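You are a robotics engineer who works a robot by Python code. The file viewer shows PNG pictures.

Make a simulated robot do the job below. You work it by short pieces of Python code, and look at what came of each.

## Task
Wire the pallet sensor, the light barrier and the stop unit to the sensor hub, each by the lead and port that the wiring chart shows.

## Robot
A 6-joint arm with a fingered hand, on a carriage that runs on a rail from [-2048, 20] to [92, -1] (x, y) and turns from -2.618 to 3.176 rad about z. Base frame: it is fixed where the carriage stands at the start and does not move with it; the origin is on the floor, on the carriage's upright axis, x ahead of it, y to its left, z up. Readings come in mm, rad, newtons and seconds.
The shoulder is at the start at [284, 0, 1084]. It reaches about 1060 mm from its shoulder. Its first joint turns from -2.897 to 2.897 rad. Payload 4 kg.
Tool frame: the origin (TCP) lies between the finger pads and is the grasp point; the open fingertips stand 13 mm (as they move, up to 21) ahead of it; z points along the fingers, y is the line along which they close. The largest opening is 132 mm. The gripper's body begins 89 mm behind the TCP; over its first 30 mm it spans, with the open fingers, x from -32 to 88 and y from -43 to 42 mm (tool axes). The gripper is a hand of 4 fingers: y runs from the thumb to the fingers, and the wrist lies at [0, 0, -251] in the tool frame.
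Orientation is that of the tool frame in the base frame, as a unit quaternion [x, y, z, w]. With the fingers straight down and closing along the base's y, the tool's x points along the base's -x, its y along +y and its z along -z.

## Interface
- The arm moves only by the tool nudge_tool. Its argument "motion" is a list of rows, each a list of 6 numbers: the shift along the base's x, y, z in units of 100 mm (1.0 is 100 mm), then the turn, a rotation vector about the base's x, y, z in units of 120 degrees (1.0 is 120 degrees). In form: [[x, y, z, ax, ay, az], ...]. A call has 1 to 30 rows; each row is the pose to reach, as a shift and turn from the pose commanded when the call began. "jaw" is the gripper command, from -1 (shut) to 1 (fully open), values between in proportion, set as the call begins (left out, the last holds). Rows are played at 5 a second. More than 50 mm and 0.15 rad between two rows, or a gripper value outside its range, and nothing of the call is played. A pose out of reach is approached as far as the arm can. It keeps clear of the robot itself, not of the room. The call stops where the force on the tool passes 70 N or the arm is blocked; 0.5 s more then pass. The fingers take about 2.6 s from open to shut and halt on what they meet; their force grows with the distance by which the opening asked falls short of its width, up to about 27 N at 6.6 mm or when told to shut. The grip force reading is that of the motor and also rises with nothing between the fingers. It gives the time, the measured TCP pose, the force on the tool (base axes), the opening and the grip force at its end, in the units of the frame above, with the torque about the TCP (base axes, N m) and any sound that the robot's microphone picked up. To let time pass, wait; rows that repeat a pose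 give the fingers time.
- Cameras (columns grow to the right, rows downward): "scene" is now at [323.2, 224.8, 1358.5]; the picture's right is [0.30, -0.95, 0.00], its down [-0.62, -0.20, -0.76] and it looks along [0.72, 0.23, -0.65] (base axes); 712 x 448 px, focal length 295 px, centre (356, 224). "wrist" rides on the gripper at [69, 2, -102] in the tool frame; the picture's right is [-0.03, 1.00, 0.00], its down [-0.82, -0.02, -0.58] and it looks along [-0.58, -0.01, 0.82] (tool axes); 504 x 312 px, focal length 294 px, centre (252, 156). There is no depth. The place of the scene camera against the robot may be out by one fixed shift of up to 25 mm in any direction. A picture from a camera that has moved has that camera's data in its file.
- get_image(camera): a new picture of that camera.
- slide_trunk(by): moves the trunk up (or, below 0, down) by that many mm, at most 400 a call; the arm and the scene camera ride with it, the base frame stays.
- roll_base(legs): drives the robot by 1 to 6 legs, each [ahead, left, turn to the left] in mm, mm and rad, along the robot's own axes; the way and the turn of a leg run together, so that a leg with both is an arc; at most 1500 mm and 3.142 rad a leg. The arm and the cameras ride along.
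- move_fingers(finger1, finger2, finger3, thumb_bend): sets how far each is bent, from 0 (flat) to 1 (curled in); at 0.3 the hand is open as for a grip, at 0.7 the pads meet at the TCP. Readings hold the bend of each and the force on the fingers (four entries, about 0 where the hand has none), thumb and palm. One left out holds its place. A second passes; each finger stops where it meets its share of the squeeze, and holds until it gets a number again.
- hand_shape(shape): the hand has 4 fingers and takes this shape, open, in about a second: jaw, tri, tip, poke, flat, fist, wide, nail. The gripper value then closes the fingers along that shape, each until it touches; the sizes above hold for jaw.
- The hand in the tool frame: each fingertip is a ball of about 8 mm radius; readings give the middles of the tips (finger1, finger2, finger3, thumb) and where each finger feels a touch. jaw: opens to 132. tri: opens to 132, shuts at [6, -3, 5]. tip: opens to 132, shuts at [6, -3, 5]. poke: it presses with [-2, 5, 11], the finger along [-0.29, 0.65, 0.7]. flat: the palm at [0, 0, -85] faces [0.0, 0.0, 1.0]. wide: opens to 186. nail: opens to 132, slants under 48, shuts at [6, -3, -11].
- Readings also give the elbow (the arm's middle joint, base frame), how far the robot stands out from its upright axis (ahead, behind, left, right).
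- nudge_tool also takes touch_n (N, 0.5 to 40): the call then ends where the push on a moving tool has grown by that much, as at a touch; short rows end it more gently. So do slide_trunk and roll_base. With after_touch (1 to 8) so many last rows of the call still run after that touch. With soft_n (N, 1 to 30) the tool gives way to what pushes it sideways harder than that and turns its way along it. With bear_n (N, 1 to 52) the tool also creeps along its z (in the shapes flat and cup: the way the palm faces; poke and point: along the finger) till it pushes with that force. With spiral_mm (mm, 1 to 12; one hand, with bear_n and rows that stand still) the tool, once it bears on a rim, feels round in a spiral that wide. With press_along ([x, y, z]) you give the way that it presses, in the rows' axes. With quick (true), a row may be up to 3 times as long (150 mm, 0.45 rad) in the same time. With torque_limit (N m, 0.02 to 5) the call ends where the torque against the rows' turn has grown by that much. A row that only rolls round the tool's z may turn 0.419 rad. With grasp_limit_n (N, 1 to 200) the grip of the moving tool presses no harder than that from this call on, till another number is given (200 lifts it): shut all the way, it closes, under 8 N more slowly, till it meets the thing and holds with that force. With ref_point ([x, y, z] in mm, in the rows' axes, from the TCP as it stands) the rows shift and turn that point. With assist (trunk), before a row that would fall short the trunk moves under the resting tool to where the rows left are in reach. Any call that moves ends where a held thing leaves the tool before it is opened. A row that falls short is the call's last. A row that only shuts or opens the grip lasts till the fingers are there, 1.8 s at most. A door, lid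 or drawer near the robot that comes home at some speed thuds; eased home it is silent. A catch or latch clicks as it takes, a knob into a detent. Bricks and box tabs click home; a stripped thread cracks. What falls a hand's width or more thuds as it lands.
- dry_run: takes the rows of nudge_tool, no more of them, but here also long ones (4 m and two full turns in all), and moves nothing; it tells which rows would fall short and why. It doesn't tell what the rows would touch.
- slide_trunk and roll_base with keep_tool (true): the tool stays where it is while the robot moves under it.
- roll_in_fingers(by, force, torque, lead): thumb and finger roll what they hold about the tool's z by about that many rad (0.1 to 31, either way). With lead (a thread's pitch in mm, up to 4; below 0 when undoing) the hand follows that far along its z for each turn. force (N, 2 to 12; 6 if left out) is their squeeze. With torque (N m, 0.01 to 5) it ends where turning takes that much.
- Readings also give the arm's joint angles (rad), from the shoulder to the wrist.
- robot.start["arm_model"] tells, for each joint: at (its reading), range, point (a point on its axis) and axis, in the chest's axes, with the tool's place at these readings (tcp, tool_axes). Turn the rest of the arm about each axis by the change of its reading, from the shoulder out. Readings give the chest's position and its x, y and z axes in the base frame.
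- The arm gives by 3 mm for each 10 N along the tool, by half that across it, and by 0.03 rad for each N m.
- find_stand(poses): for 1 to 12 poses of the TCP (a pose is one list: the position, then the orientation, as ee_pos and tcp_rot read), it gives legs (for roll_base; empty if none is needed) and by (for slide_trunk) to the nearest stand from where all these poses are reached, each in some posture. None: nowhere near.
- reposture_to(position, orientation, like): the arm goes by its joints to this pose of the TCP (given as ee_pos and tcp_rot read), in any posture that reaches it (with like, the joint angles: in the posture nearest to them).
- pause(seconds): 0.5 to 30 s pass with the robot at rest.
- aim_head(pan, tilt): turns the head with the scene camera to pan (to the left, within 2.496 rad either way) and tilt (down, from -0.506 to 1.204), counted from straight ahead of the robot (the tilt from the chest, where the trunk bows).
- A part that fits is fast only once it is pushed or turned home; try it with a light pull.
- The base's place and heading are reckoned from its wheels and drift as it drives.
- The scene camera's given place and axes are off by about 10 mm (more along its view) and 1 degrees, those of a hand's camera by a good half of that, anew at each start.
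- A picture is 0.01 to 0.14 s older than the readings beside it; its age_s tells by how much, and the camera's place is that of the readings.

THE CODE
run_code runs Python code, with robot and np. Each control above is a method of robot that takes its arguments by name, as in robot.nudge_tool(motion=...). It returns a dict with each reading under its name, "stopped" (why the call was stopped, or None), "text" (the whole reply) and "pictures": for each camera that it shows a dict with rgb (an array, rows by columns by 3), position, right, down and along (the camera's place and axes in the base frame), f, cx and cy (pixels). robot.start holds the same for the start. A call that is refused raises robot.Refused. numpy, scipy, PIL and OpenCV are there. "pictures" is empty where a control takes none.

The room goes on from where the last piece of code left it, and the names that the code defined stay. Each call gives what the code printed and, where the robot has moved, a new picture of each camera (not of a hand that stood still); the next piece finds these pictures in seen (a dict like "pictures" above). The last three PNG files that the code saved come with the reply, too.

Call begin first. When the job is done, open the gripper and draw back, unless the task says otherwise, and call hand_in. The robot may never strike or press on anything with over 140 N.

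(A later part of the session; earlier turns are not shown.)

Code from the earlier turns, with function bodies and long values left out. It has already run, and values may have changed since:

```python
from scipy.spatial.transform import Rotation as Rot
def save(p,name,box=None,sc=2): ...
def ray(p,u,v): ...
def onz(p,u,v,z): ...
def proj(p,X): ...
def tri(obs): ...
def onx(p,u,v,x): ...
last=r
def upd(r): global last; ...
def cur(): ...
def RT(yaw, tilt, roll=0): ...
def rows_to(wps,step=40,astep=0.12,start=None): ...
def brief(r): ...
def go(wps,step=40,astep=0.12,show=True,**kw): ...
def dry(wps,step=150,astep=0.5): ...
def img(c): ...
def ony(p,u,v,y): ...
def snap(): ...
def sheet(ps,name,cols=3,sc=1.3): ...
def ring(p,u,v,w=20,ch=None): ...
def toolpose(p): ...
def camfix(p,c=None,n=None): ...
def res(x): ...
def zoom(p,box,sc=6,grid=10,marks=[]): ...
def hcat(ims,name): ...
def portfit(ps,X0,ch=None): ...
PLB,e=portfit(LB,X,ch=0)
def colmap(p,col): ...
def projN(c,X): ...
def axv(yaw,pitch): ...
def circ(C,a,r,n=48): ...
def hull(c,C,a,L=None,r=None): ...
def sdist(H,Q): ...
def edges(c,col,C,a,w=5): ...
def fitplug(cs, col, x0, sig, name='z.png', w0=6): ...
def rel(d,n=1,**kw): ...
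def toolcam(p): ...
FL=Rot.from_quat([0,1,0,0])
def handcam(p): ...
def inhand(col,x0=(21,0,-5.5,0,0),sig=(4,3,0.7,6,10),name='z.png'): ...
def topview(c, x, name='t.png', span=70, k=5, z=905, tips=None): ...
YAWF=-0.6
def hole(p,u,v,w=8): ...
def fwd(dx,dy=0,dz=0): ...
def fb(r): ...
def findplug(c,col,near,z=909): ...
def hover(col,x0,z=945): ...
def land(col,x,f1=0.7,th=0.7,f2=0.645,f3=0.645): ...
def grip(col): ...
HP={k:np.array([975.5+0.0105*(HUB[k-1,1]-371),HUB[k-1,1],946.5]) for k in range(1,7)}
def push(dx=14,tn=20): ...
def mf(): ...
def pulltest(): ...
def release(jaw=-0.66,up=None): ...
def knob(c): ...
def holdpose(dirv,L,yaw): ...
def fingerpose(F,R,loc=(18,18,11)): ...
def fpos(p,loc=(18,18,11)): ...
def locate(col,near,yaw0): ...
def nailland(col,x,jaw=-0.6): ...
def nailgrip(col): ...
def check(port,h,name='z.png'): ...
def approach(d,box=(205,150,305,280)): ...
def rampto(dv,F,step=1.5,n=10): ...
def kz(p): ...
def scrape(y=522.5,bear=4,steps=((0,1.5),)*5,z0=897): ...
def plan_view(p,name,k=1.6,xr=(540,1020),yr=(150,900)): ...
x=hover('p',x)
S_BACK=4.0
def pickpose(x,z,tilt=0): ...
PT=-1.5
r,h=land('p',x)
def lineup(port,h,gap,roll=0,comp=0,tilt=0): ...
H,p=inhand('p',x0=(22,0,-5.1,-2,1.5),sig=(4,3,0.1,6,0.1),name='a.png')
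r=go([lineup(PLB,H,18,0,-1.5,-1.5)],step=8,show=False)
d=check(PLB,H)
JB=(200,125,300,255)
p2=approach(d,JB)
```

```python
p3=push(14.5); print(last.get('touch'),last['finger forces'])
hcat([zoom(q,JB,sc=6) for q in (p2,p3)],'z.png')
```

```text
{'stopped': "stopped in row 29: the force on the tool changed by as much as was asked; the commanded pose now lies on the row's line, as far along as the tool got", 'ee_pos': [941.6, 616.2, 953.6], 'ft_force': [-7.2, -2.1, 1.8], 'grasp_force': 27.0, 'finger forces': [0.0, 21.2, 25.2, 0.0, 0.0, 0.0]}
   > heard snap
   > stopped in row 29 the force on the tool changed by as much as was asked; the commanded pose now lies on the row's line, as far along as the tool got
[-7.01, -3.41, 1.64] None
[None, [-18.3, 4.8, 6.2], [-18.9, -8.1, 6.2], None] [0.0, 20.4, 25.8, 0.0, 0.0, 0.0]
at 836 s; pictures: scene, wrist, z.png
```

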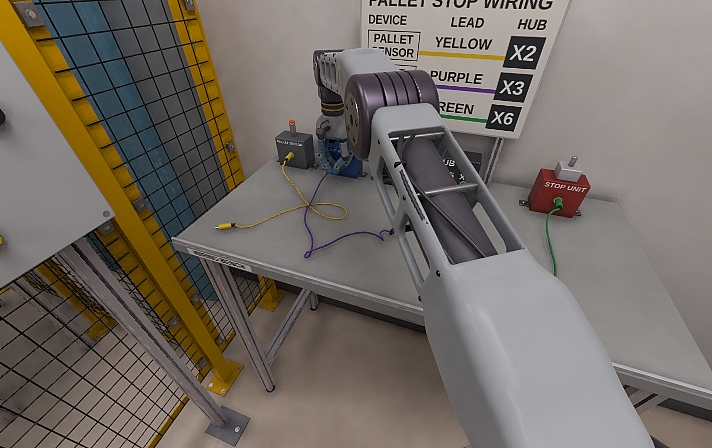

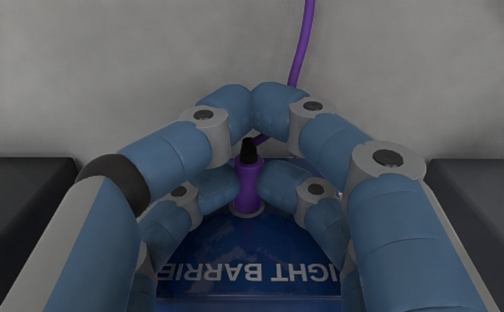

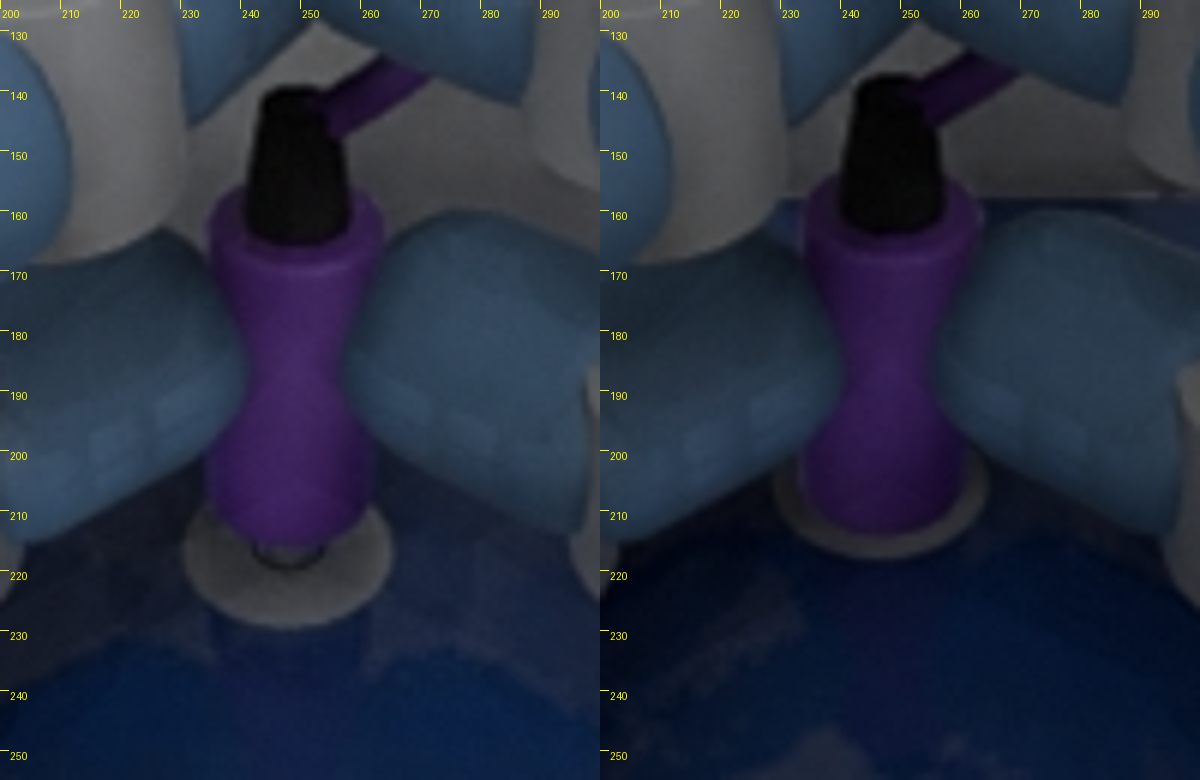

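```python
r=rel(fwd(0,-0.8,0.3),1)
p4=pulltest()
release()
p5=snap()
hcat([zoom(p4,JB,sc=6),zoom(p5,JB,sc=6)],'z.png')
r=go([((850,600,1060),RT(0,0)),((680,590,1180),RT(0,-10))],step=30,astep=0.08,show=False,jaw=1); V3=snap()
plan_view(V3,'b.png')
```

```text
unloaded [-2.1 -1.   1.5] None
pull [ 3.4 -0.3  1.9] [941.0, 617.0, 953.2] None
rest [ 3.3 -0.5  1.8] None
{'stopped': None, 'ee_pos': [940.1, 616.6, 952.2], 'ft_force': [-0.4, -0.3, -0.4], 'mean force': [1.21, -0.34, 0.65], 'grasp_force': 0.0, 'finger forces': [0.0, 0.1, 0.0, 0.0, 0.0, 0.0]}
[[17.3, 19.8, 5.4], [-17.8, 20.4, 4.9], [-18.2, -17.9, 5.1], [18.4, -19.5, 4.6]]
{'stopped': None, 'ee_pos': [934.8, 616.4, 977.7], 'ft_force': [0.2, 0.1, -0.6], 'grasp_force': 0.0, 'finger forces': [0.0, 0.1, 0.0, 0.0, 0.0, 0.0]}
{'stopped': None, 'ee_pos': [909.3, 617.7, 1001.9], 'ft_force': [0.8, 0.2, 0.6], 'grasp_force': 0.0, 'finger forces': [0.0, 0.1, 0.1, 0.0, 0.1, 0.0]}
at 852 s; pictures: scene, wrist, z.png, b.png
```

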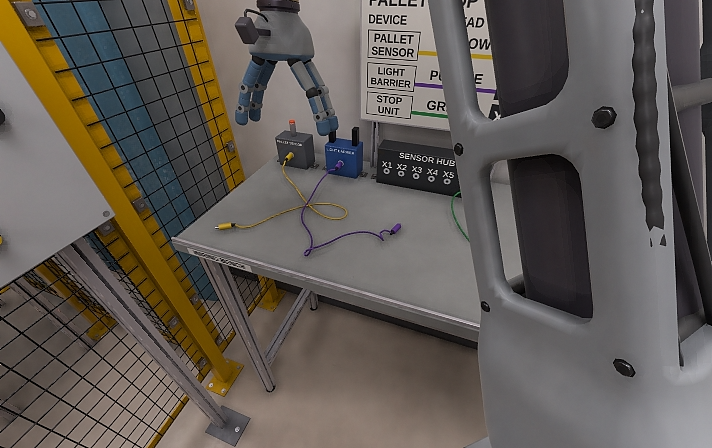

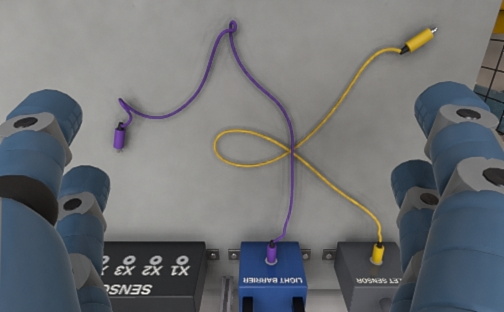

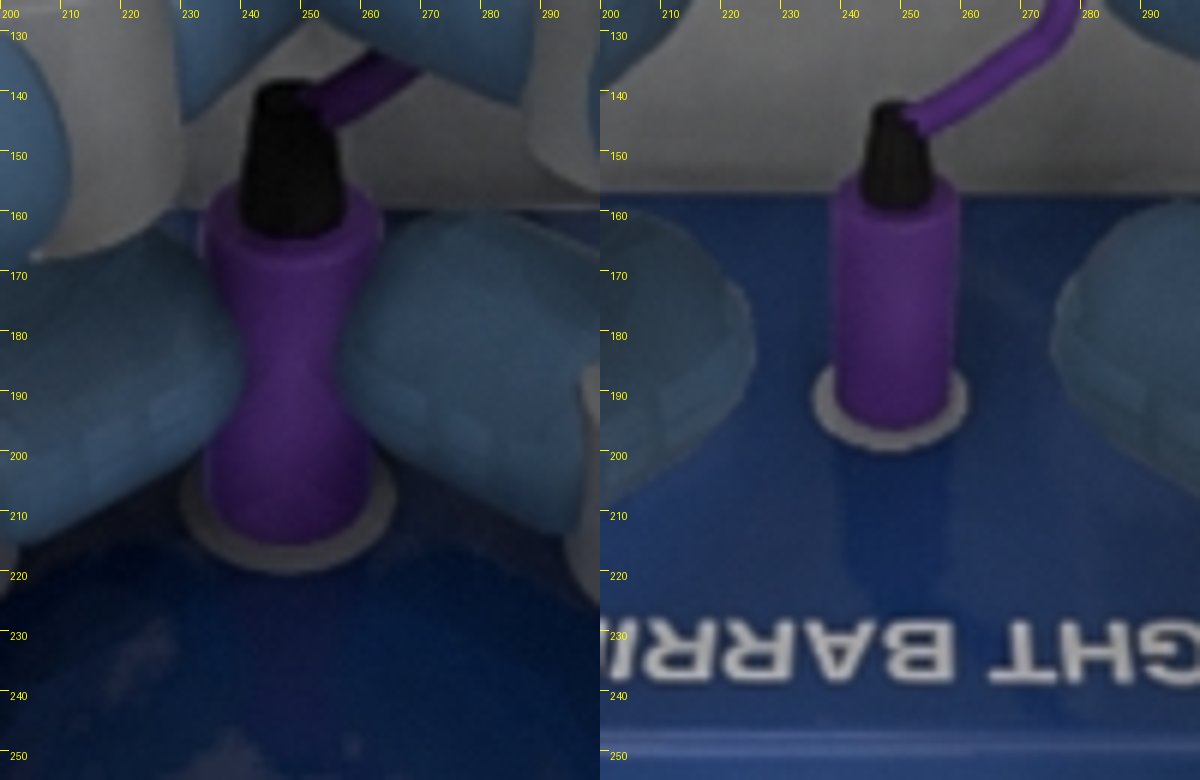

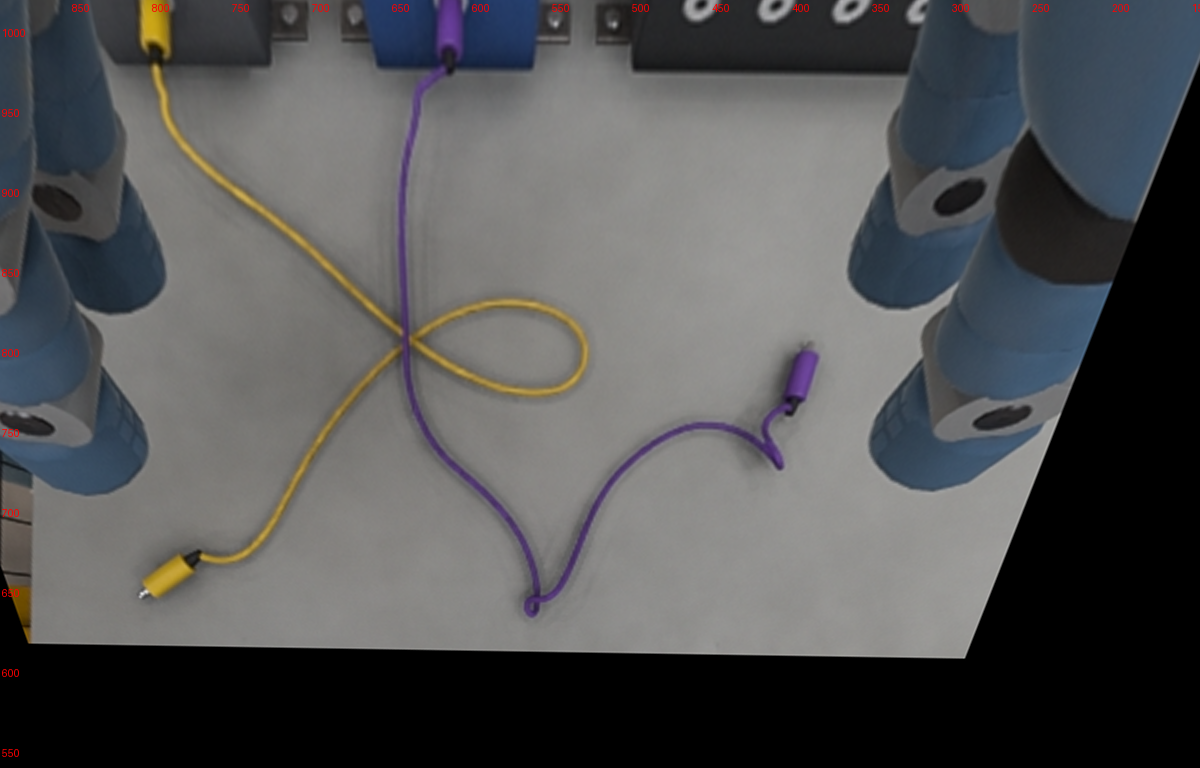

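```python
PT=0; S_BACK=5.0
r=go([((680,720,1060),RT(60,0)),((672,768,1000),RT(124,0))],step=25,astep=0.1,show=False); fb(r); print(r['joint angles'])
upd(robot.move_fingers(finger1=0.4,thumb_bend=0.4,finger2=0.5,finger3=0.5))
x=locate('y',np.array([658,794,909]),124)
x=hover('y',x)
```

```text
{'stopped': None, 'ee_pos': [674.2, 768.4, 1001.1], 'ft_force': [0.3, -0.3, 0.3], 'grasp_force': 0.1, 'finger forces': [0.0, 0.0, 0.0, 0.1, 0.0, 0.0]}
[-0.342, 0.799, 0.0, 1.147, -0.002, 1.199, -2.716]
plug [658.4, 792.37, 909.0, 125.69, 0.0] sd [0.14, 0.2, 0.29, 0.47, 0.1] n [62] rms px 0.14
plug [658.13, 792.49, 909.02, 125.61, 0.01] sd [0.21, 0.3, 0.43, 0.31, 0.1] n [79] rms px 0.28
[-0.349, 0.857, 0.0, 1.187, -0.002, 1.096, -2.742]
at 861 s; pictures: scene, wrist, z.png, t.png
```

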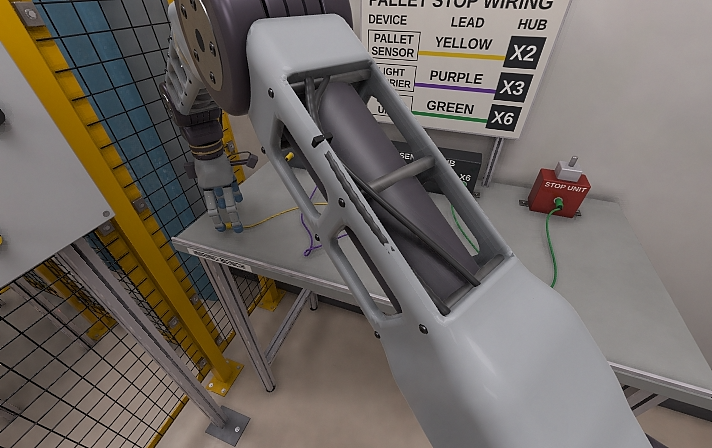

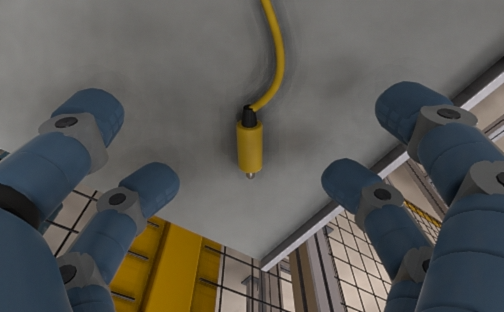

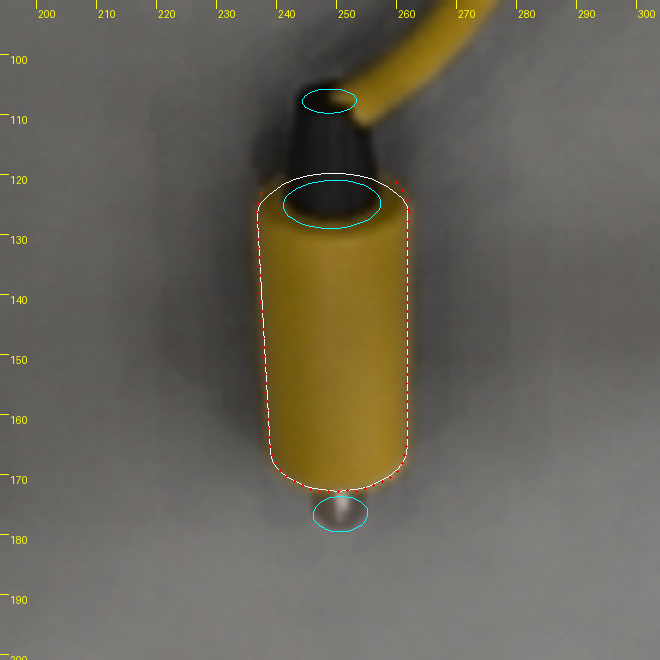

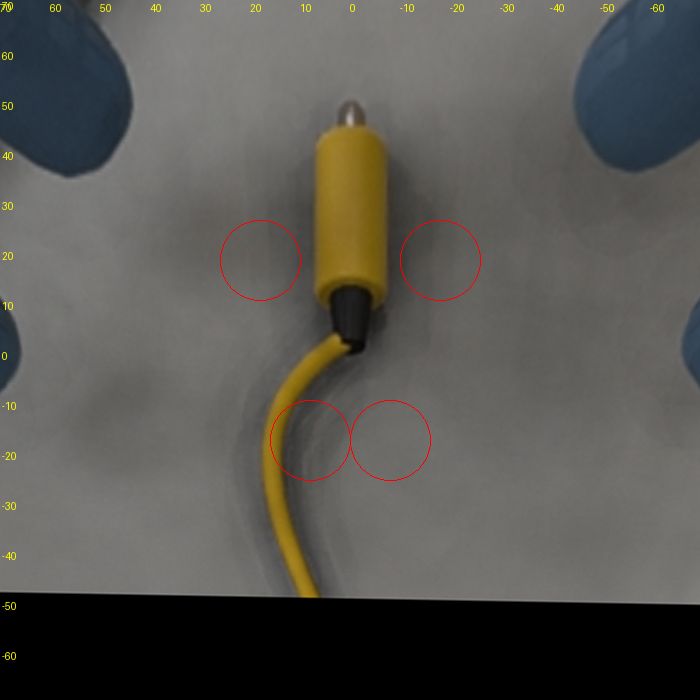

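```python
r,h=nailland('y',x,jaw=-0.34)
if r['ee_pos'][2]<901 and abs(h[1])<2.5:
    r=rel([0,0,0],8,jaw=-0.62,bear_n=1); fb(r)
    H=nailgrip('y')
```

```text
[[17.7, 29.9, -11.2], [-18.5, 30.0, -10.0], [-17.1, -30.2, -11.6], [18.1, -29.8, -11.5]]
{'stopped': "stopped in row 13: the force on the tool changed by as much as was asked; the commanded pose now lies on the row's line, as far along as the tool got", 'ee_pos': [673.8, 772.7, 897.7], 'ft_force': [-0.2, -0.3, 0.1], 'grasp_force': 0.0, 'finger forces': [0.3, 0.1, 0.0, 0.0, 0.0, 0.0]}
   > stopped in row 13 the force on the tool changed by as much as was asked; the commanded pose now lies on the row's line, as far along as the tool got
[[16.5, 25.8, -2.1], None, None, None]
plug [20.79, 0.54, 12.84, -0.33, 0.02] sd [0.36, 0.03, 0.29, 0.21, 0.1] n [99] rms px 0.25
{'stopped': None, 'ee_pos': [673.1, 772.8, 897.1], 'ft_force': [-0.4, -0.4, 0.7], 'mean force': [-0.09, -0.18, 0.92], 'grasp_force': 0.0, 'finger forces': [0.2, 0.2, 0.1, 0.0, 0.1, 0.0]}
{'stopped': None, 'ee_pos': [673.0, 772.8, 897.1], 'ft_force': [0.5, 0.4, 4.1], 'mean force': [0.2, -0.19, 4.07], 'grasp_force': 0.2, 'finger forces': [1.6, 1.5, 0.6, 0.0, 0.1, 0.0]}
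{'stopped': None, 'ee_pos': [671.0, 772.4, 895.7], 'ft_force': [0.3, 0.3, 1.5], 'mean force': [-0.27, -0.06, 3.06], 'grasp_force': 26.5, 'finger forces': [0.0, 21.6, 23.2, 0.0, 0.0, 0.0]}
[[18.1, 3.5, -13.0], [-17.7, 11.3, -13.1], [-17.0, -12.8, -12.8], [19.0, -4.8, -12.5]] [None, [-19.8, 5.9, -13.5], [-17.5, -7.6, -13.1], None]
{'stopped': None, 'ee_pos': [672.1, 772.5, 905.8], 'ft_force': [-0.6, -0.5, 0.2], 'grasp_force': 27.1, 'finger forces': [0.1, 21.4, 22.4, 0.1, 0.0, 0.1]}
[[18.1, 3.5, -13.0], [-17.7, 11.3, -13.1], [-17.0, -12.8, -12.8], [19.0, -4.8, -12.5]] [None, [-18.8, 5.3, -13.2], [-17.3, -7.7, -12.6], None]
plug [27.19, 1.46, 12.87, 12.16, 0.02] sd [0.67, 0.05, 0.48, 0.27, 0.1] n [85] rms px 0.97
at 880 s; pictures: scene, wrist, a.png, z.png
```

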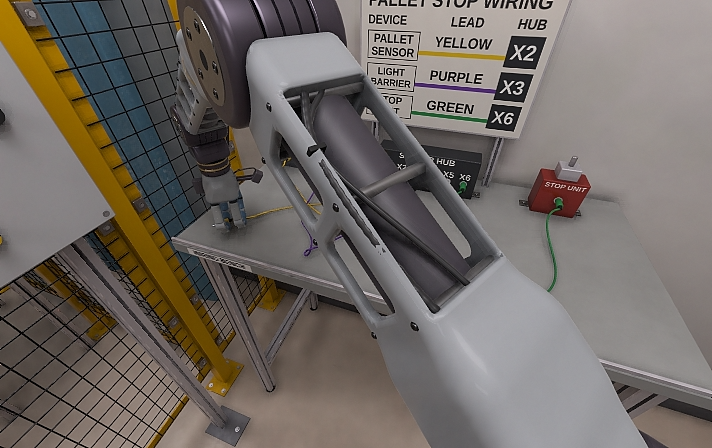

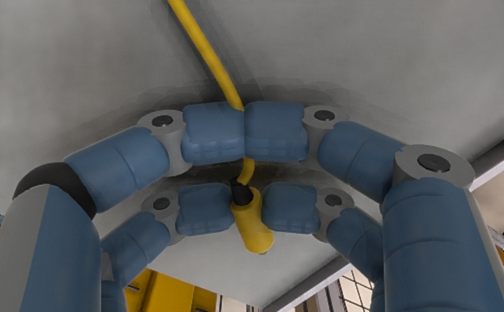

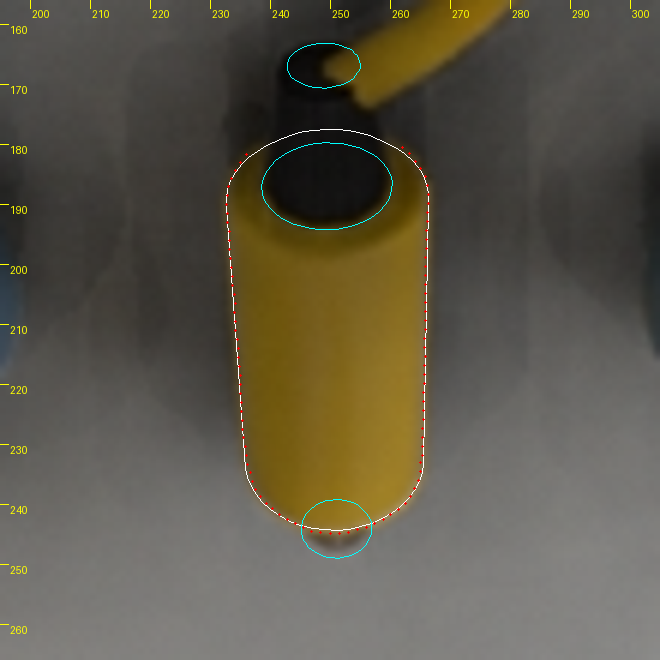

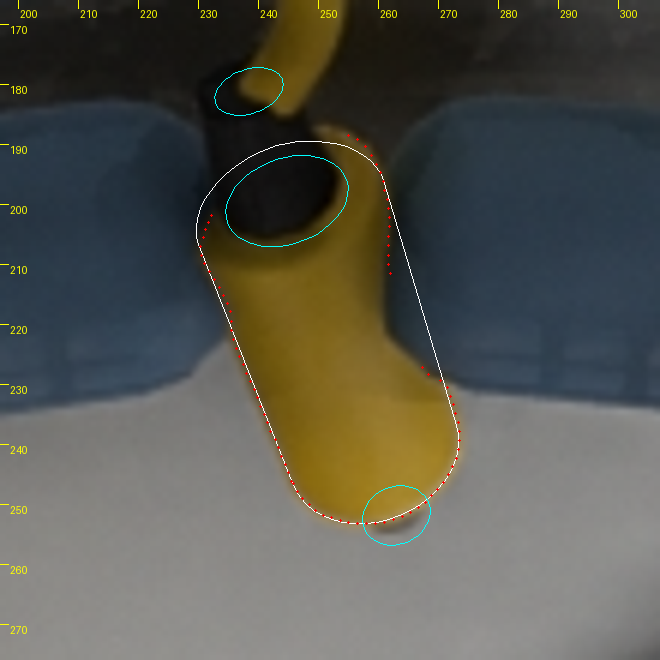

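```python
r=go([((680,760,950),None),((705,720,1010),RT(90,0)),((760,620,1060),RT(40,0))],step=12,astep=0.07,show=False); fb(r)
r=go([((830,510,1020),RT(5,0)),((875,440,950),RT(-12,0))],step=12,astep=0.07,show=False,touch_n=4); fb(r); print(r['fingertips'],r.get('touch'))
H,p=inhand('y',x0=(26,1.3,13.6,13,0),sig=(4,3,0.1,6,5),name='a.png'); print(last['mean force'])
```

```text
{'stopped': None, 'ee_pos': [761.0, 621.6, 1059.4], 'ft_force': [0.7, -0.1, -0.2], 'grasp_force': 27.1, 'finger forces': [0.0, 22.0, 22.6, 0.1, 0.1, 0.0]}
{'stopped': None, 'ee_pos': [874.1, 437.9, 951.7], 'ft_force': [0.8, 0.4, 0.3], 'grasp_force': 26.9, 'finger forces': [0.0, 22.0, 22.5, 0.0, 0.0, 0.0]}
[[17.4, 2.5, -13.6], [-17.7, 11.3, -13.1], [-17.0, -12.8, -12.8], [19.0, -4.8, -12.5]] [None, [-19.3, 5.7, -11.9], [-18.0, -7.9, -12.5], None]
plug [25.9, 1.01, 13.56, 10.65, 2.75] sd [0.19, 0.06, 0.11, 0.38, 0.84] n [79] rms px 0.79
[-0.47, -0.04, -0.33]
at 898 s; pictures: scene, wrist, a.png
```

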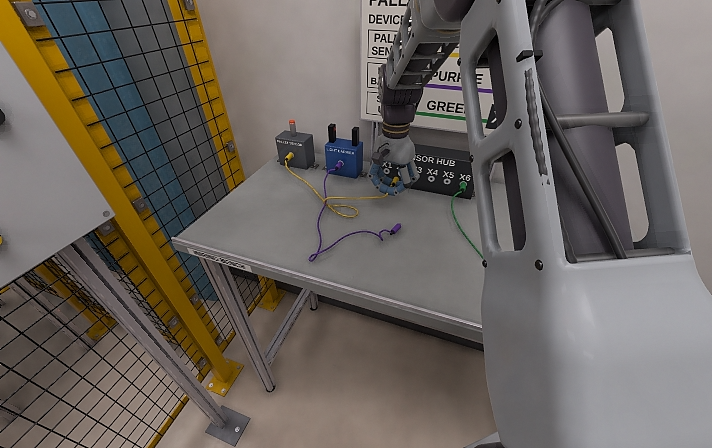

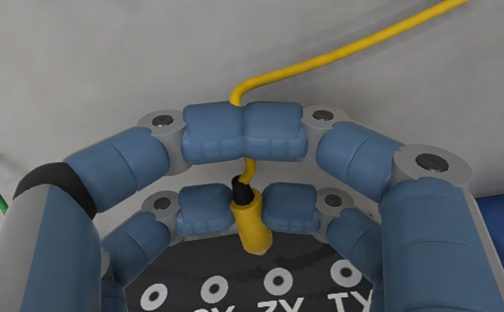

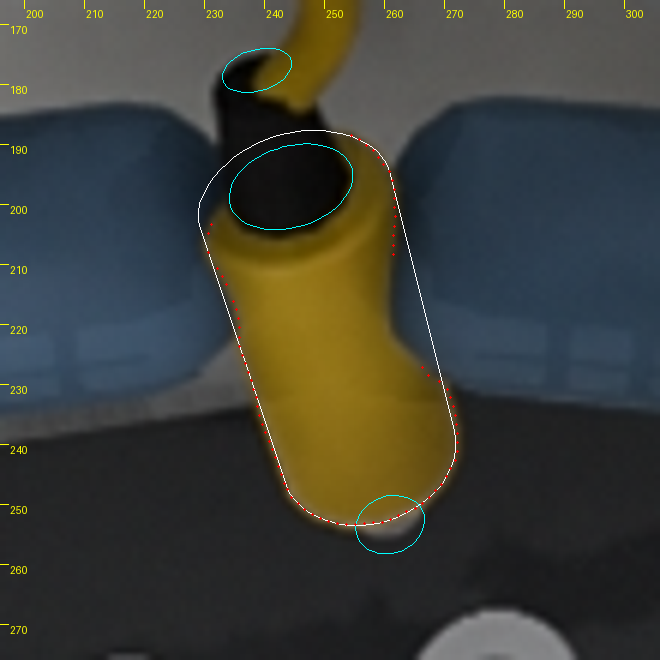

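```python
H,p=inhand('y',x0=(26,1.3,13.4,11,0),sig=(4,3,0.1,6,0.1),name='a.png')
COMP=9.5
r=go([lineup(HP[2],H,18,0,COMP)],step=8,show=False); fb(r)
d=check(HP[2],H)
```

```text
plug [26.69, 1.19, 13.38, 9.53, 0.0] sd [0.17, 0.05, 0.1, 0.31, 0.1] n [79] rms px 0.77
{'stopped': None, 'ee_pos': [909.0, 437.9, 932.6], 'ft_force': [-0.3, -0.5, 1.1], 'grasp_force': 27.1, 'finger forces': [0.1, 22.1, 22.6, 0.0, 0.0, 0.0]}
pred 266.1 276.5 seen 265.5 276.5 area 113 port [976.2 433.7 946.5] tip [958.5 434.6 945.8] tip->port [17.7 -0.7  0.7] euler [-0.  -0.1 -9.9]
at 901 s; pictures: scene, wrist, a.png, z.png
```

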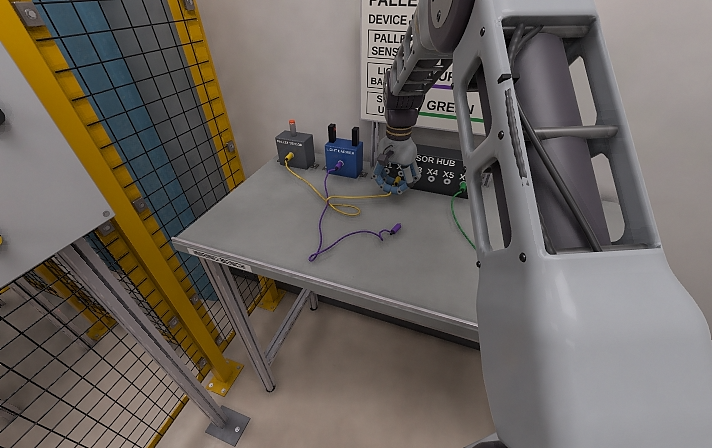

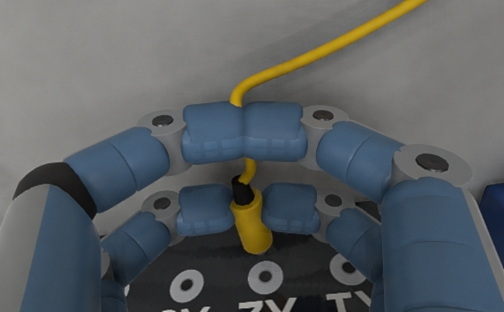

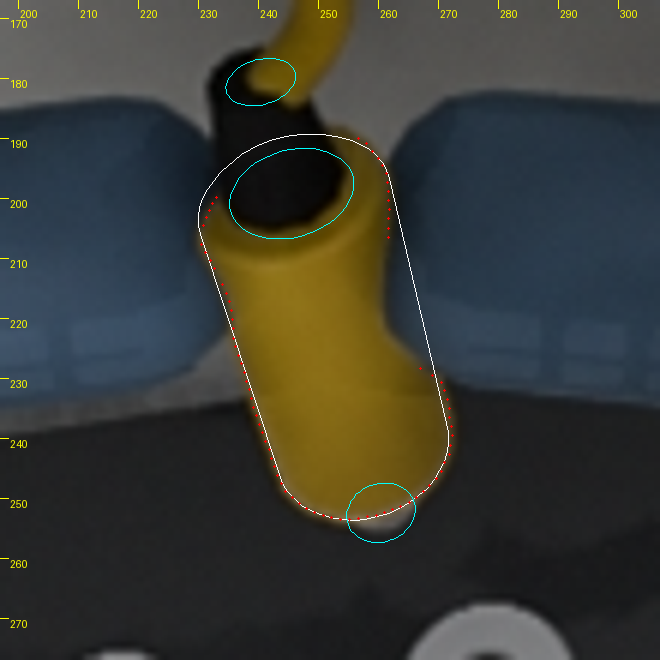

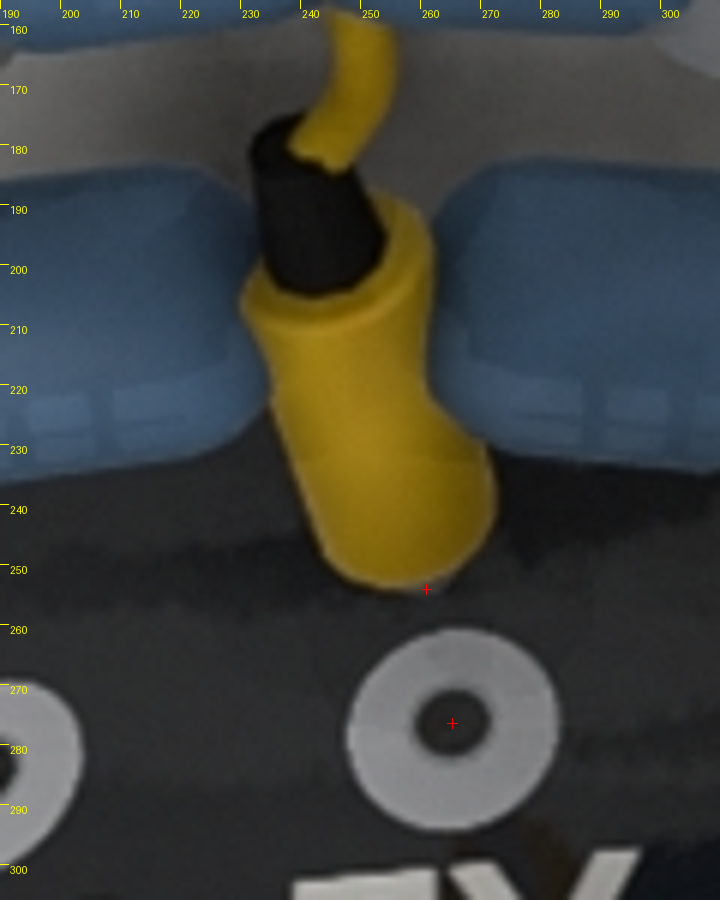

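```python
p2=approach([17.7,-0.9,0.2],(205,160,305,290))
```

```text
{'stopped': None, 'ee_pos': [922.2, 439.0, 931.8], 'ft_force': [0.5, 0.0, -0.1], 'grasp_force': 26.8, 'finger forces': [0.0, 22.1, 22.7, 0.0, 0.0, 0.0]}
{'stopped': "stopped in row 16: the force on the tool changed by as much as was asked; the commanded pose now lies on the row's line, as far along as the tool got", 'ee_pos': [930.7, 436.8, 931.3], 'ft_force': [-1.5, 0.1, 0.6], 'grasp_force': 26.6, 'finger forces': [0.0, 22.6, 23.2, 0.0, 0.0, 0.0]}
   > stopped in row 16 the force on the tool changed by as much as was asked; the commanded pose now lies on the row's line, as far along as the tool got
[-1.09, 0.43, 0.28] [None, [-18.8, 5.9, -12.8], [-17.8, -7.4, -13.5], None]
at 907 s; pictures: scene, wrist, z.png
```

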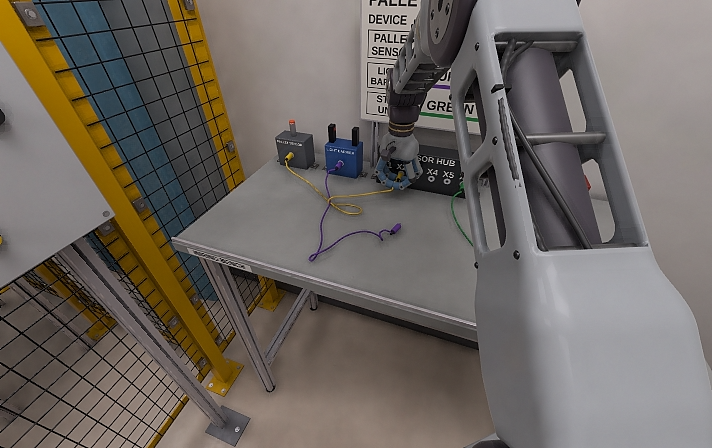

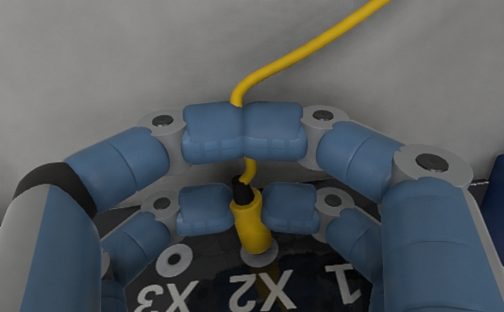

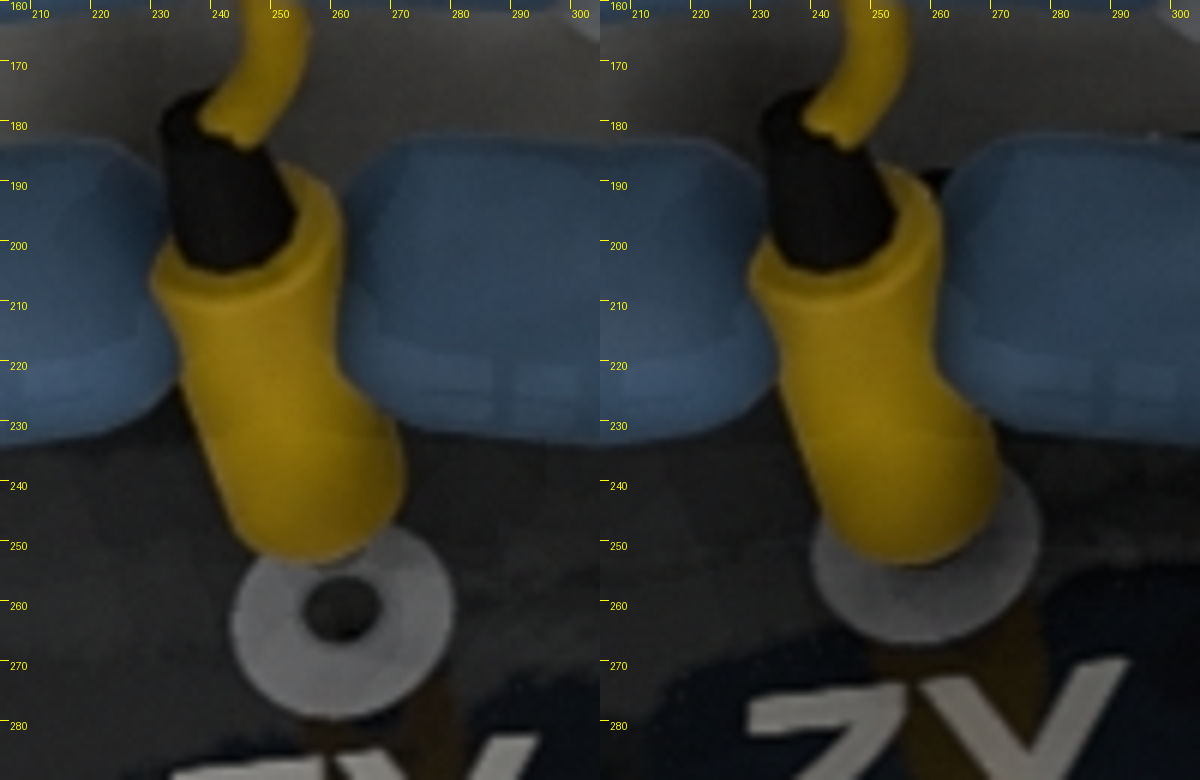

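```python
p3=push(14); print(last.get('touch'),last['finger forces'])
hcat([zoom(q,(205,160,305,290),sc=6) for q in (p2,p3)],'z.png')
```

```text
{'stopped': "stopped in row 28: the force on the tool changed by as much as was asked; the commanded pose now lies on the row's line, as far along as the tool got", 'ee_pos': [938.3, 437.5, 931.7], 'ft_force': [-6.7, 0.9, 1.6], 'grasp_force': 26.9, 'finger forces': [0.0, 24.3, 23.8, 0.1, 0.1, 0.0]}
   > heard snap
   > stopped in row 28 the force on the tool changed by as much as was asked; the commanded pose now lies on the row's line, as far along as the tool got
[-5.78, 1.41, 0.81] None
[None, [-19.2, 5.7, -12.8], [-18.2, -7.4, -12.8], None] [0.0, 24.3, 23.8, 0.0, 0.0, 0.0]
at 914 s; pictures: scene, wrist, z.png
```

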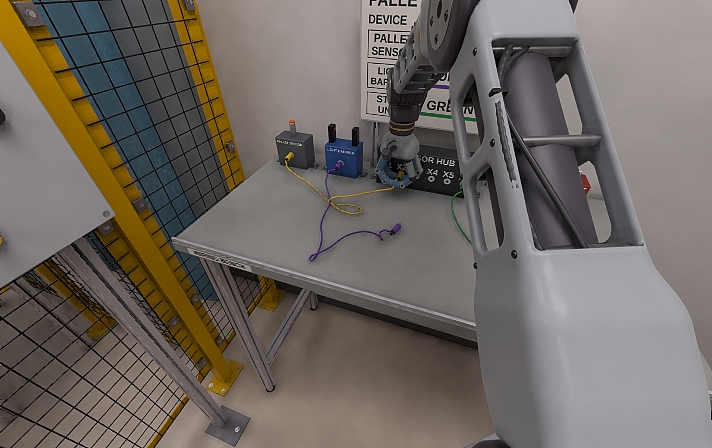

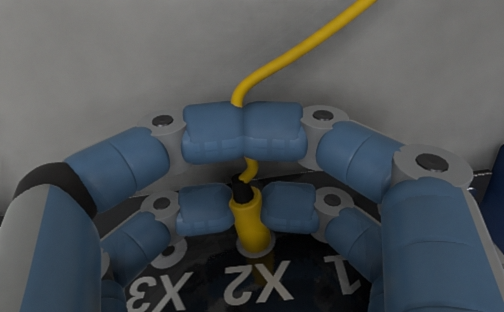

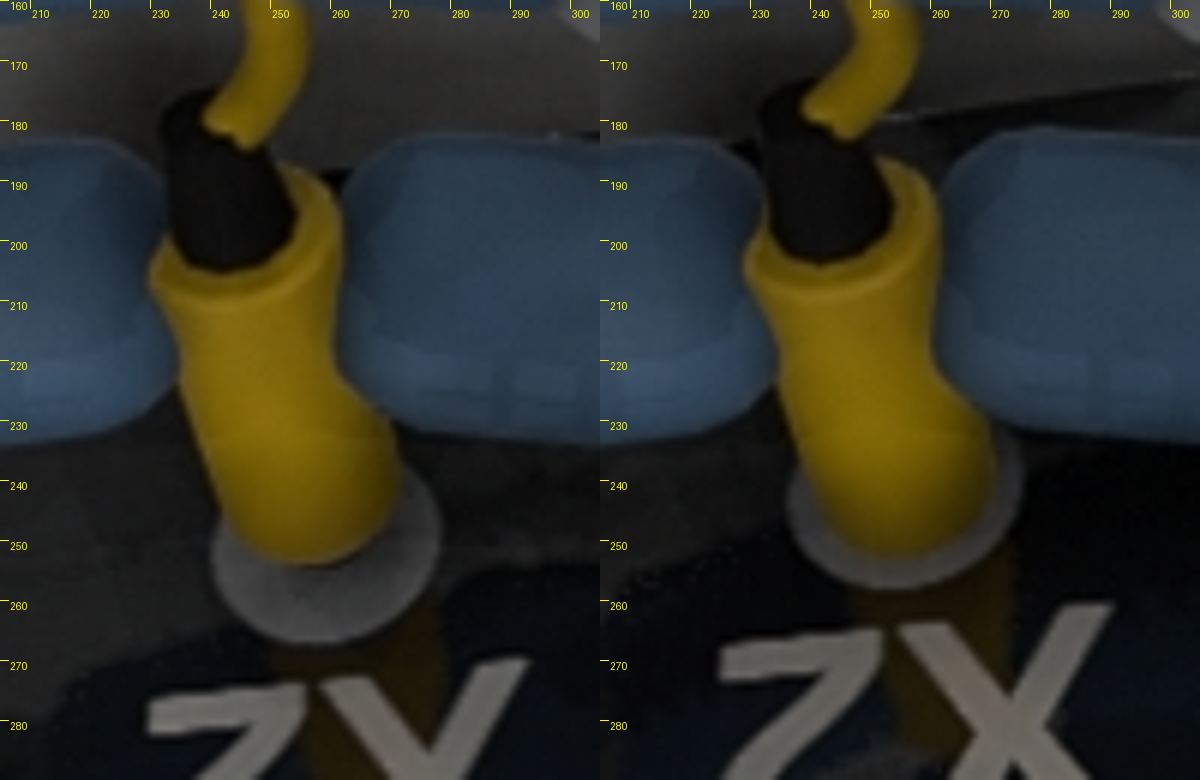

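```python
p4=pulltest()
r=rel([0,0,0],5,jaw=-0.6); fb(r)
p5=snap()
hcat([zoom(p4,(205,160,305,290),sc=6),zoom(p5,(190,70,340,290),sc=4)],'z.png')
```

```text
unloaded [-1.3  0.3  0.4] None
pull [ 5.3  2.1 -0.9] [938.4, 438.2, 933.0] None
rest [ 1.   1.6 -0.1] None
{'stopped': None, 'ee_pos': [938.5, 438.2, 933.1], 'ft_force': [0.0, -0.2, -0.4], 'mean force': [0.69, 0.22, 0.24], 'grasp_force': 0.0, 'finger forces': [0.0, 0.0, 0.0, 0.0, 0.0, 0.0]}
at 923 s; pictures: scene, wrist, z.png
```

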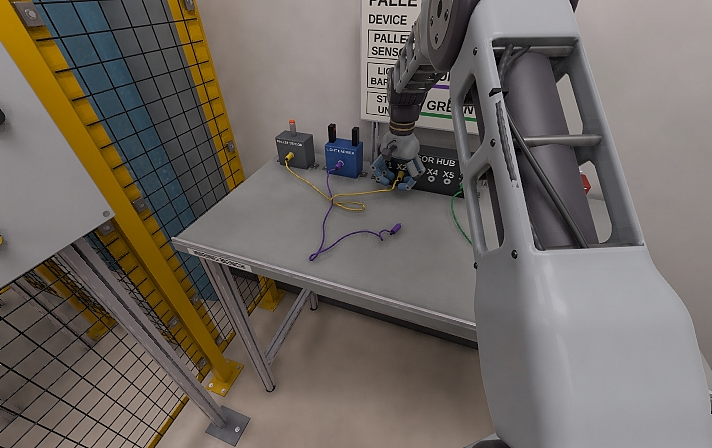

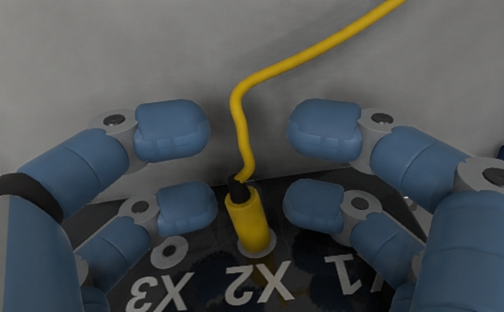

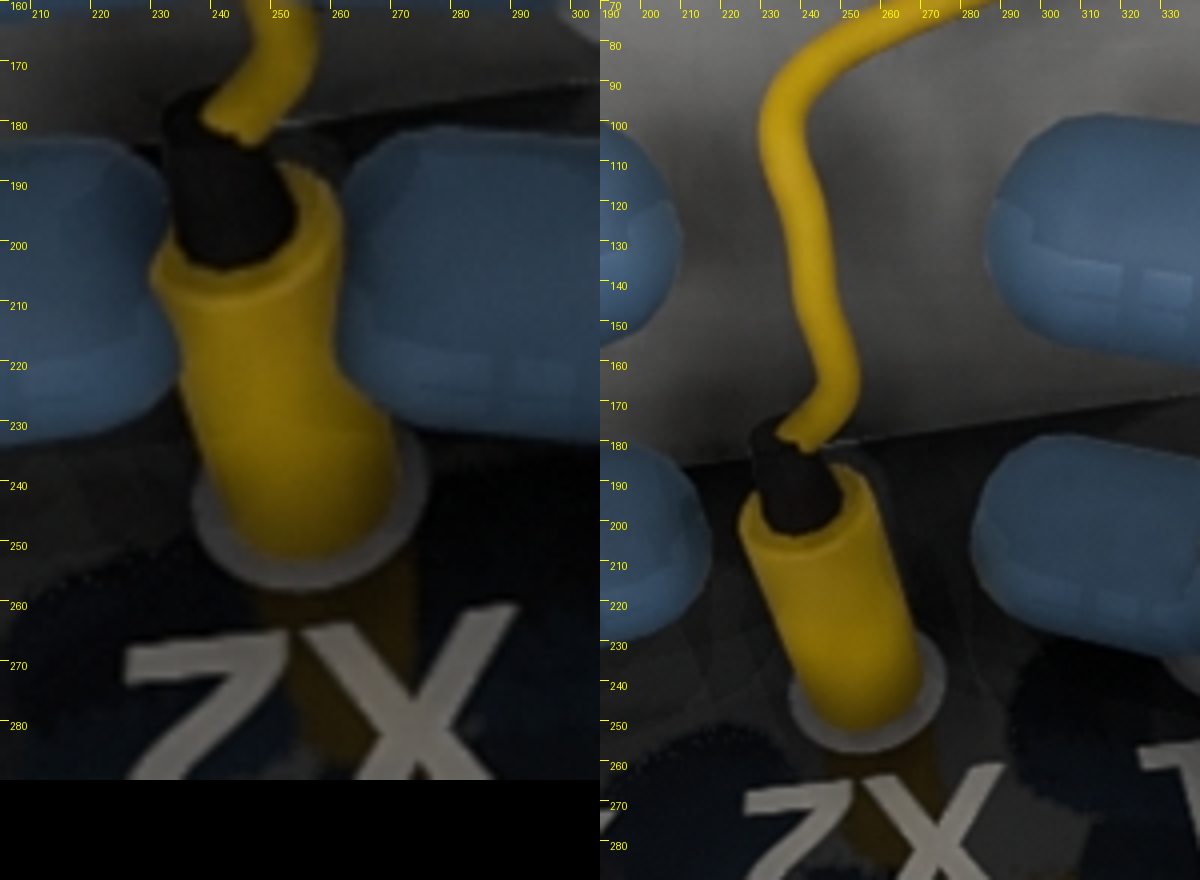

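```python
r=rel(fwd(-4,0,28),5,touch_n=6); fb(r)
r=rel(fwd(-25,0,25),3,touch_n=6); fb(r)
r=go([((765,405,1000),RT(-15,0))],step=25,show=False)
upd(robot.hand_shape(shape='jaw'))
upd(robot.move_fingers(finger1=0.4,thumb_bend=0.4,finger2=0.5,finger3=0.5))
S_BACK=4.0
x=locate('p',np.array([785,398,909]),-15)
x=hover('p',x,z=955)
```

```text
{'stopped': None, 'ee_pos': [933.6, 438.1, 960.1], 'ft_force': [0.4, -0.2, -0.9], 'grasp_force': 0.0, 'finger forces': [0.0, 0.1, 0.0, 0.0, 0.1, 0.1]}
{'stopped': None, 'ee_pos': [908.5, 438.1, 985.1], 'ft_force': [-0.1, -1.0, 0.0], 'grasp_force': 0.0, 'finger forces': [0.1, 0.0, 0.0, 0.0, 0.0, 0.0]}
plug [783.56, 400.87, 908.96, -17.37, 0.0] sd [0.21, 0.09, 0.3, 0.46, 0.1] n [65] rms px 0.19
plug [783.29, 401.31, 908.75, -17.5, 0.0] sd [0.24, 0.09, 0.29, 0.34, 0.1] n [74] rms px 0.18
[0.208, 0.45, 0.0, 1.92, 0.01, 0.77, -0.805]
at 932 s; pictures: scene, wrist, z.png, t.png
```

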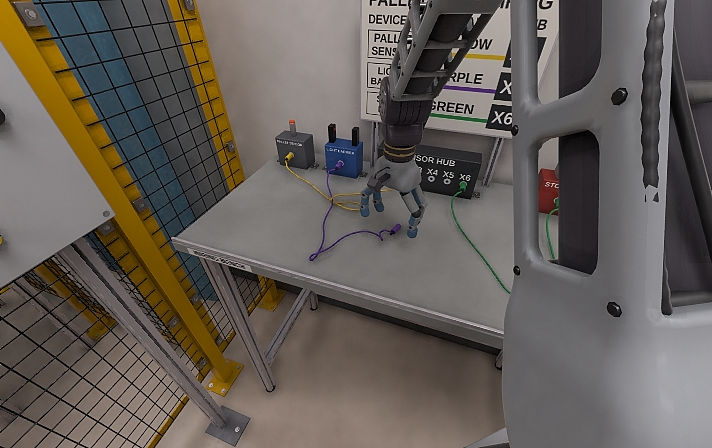

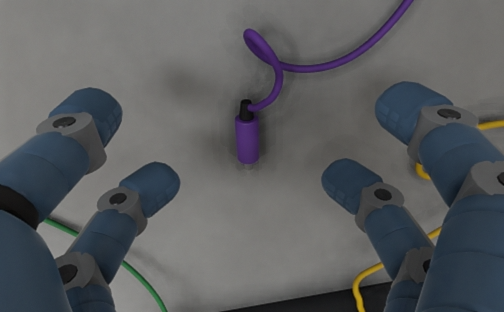

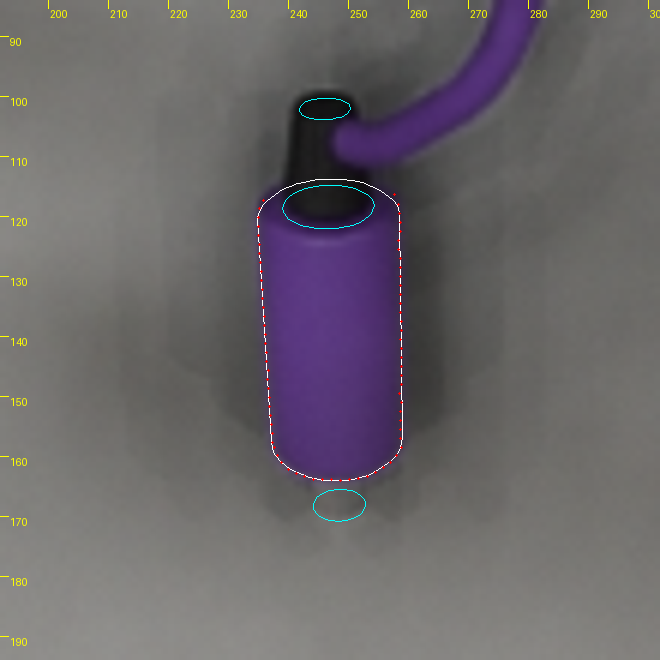

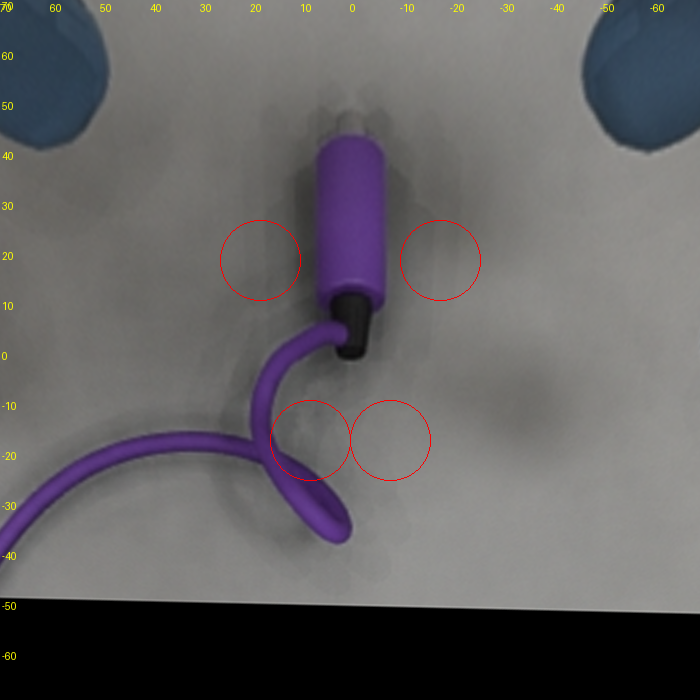

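```python
print(x, HP, JB if 'JB' in globals() else None, PT, S_BACK)
snap()
```

```text
[783.3 401.3 908.8 -17.5   0. ] {1: array([976.6, 476.1, 946.5]), 2: array([976.2, 434. , 946.5]), 3: array([975.7, 392. , 946.5]), 4: array([975.3, 350. , 946.5]), 5: array([974.8, 307.8, 946.5]), 6: array([974.4, 266. , 946.5])} (200, 125, 300, 255) 0 4.0
at 933 s; pictures: scene, wrist
```

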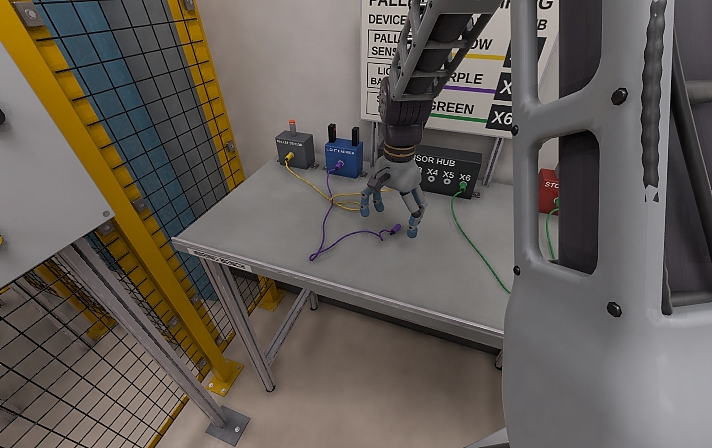

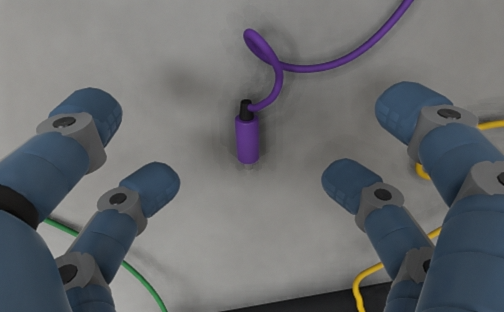

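```python
x=hover('p',x,955)
print(x,last['fingertips'],last['ee_pos'])
```

```text
plug [784.85, 400.4, 908.93, -17.41, 0.01] sd [0.31, 0.12, 0.39, 0.35, 0.1] n [74] rms px 0.26
[0.204, 0.449, 0.0, 1.925, -0.003, 0.77, -0.792]
[784.9 400.4 908.9 -17.4   0. ] [[17.5, 57.9, 5.2], [-18.4, 40.6, 4.8], [-18.0, -41.2, 5.3], [19.1, -59.0, 5.3]] [762.3, 407.7, 956.0]
at 934 s; pictures: scene, wrist, z.png, t.png
```

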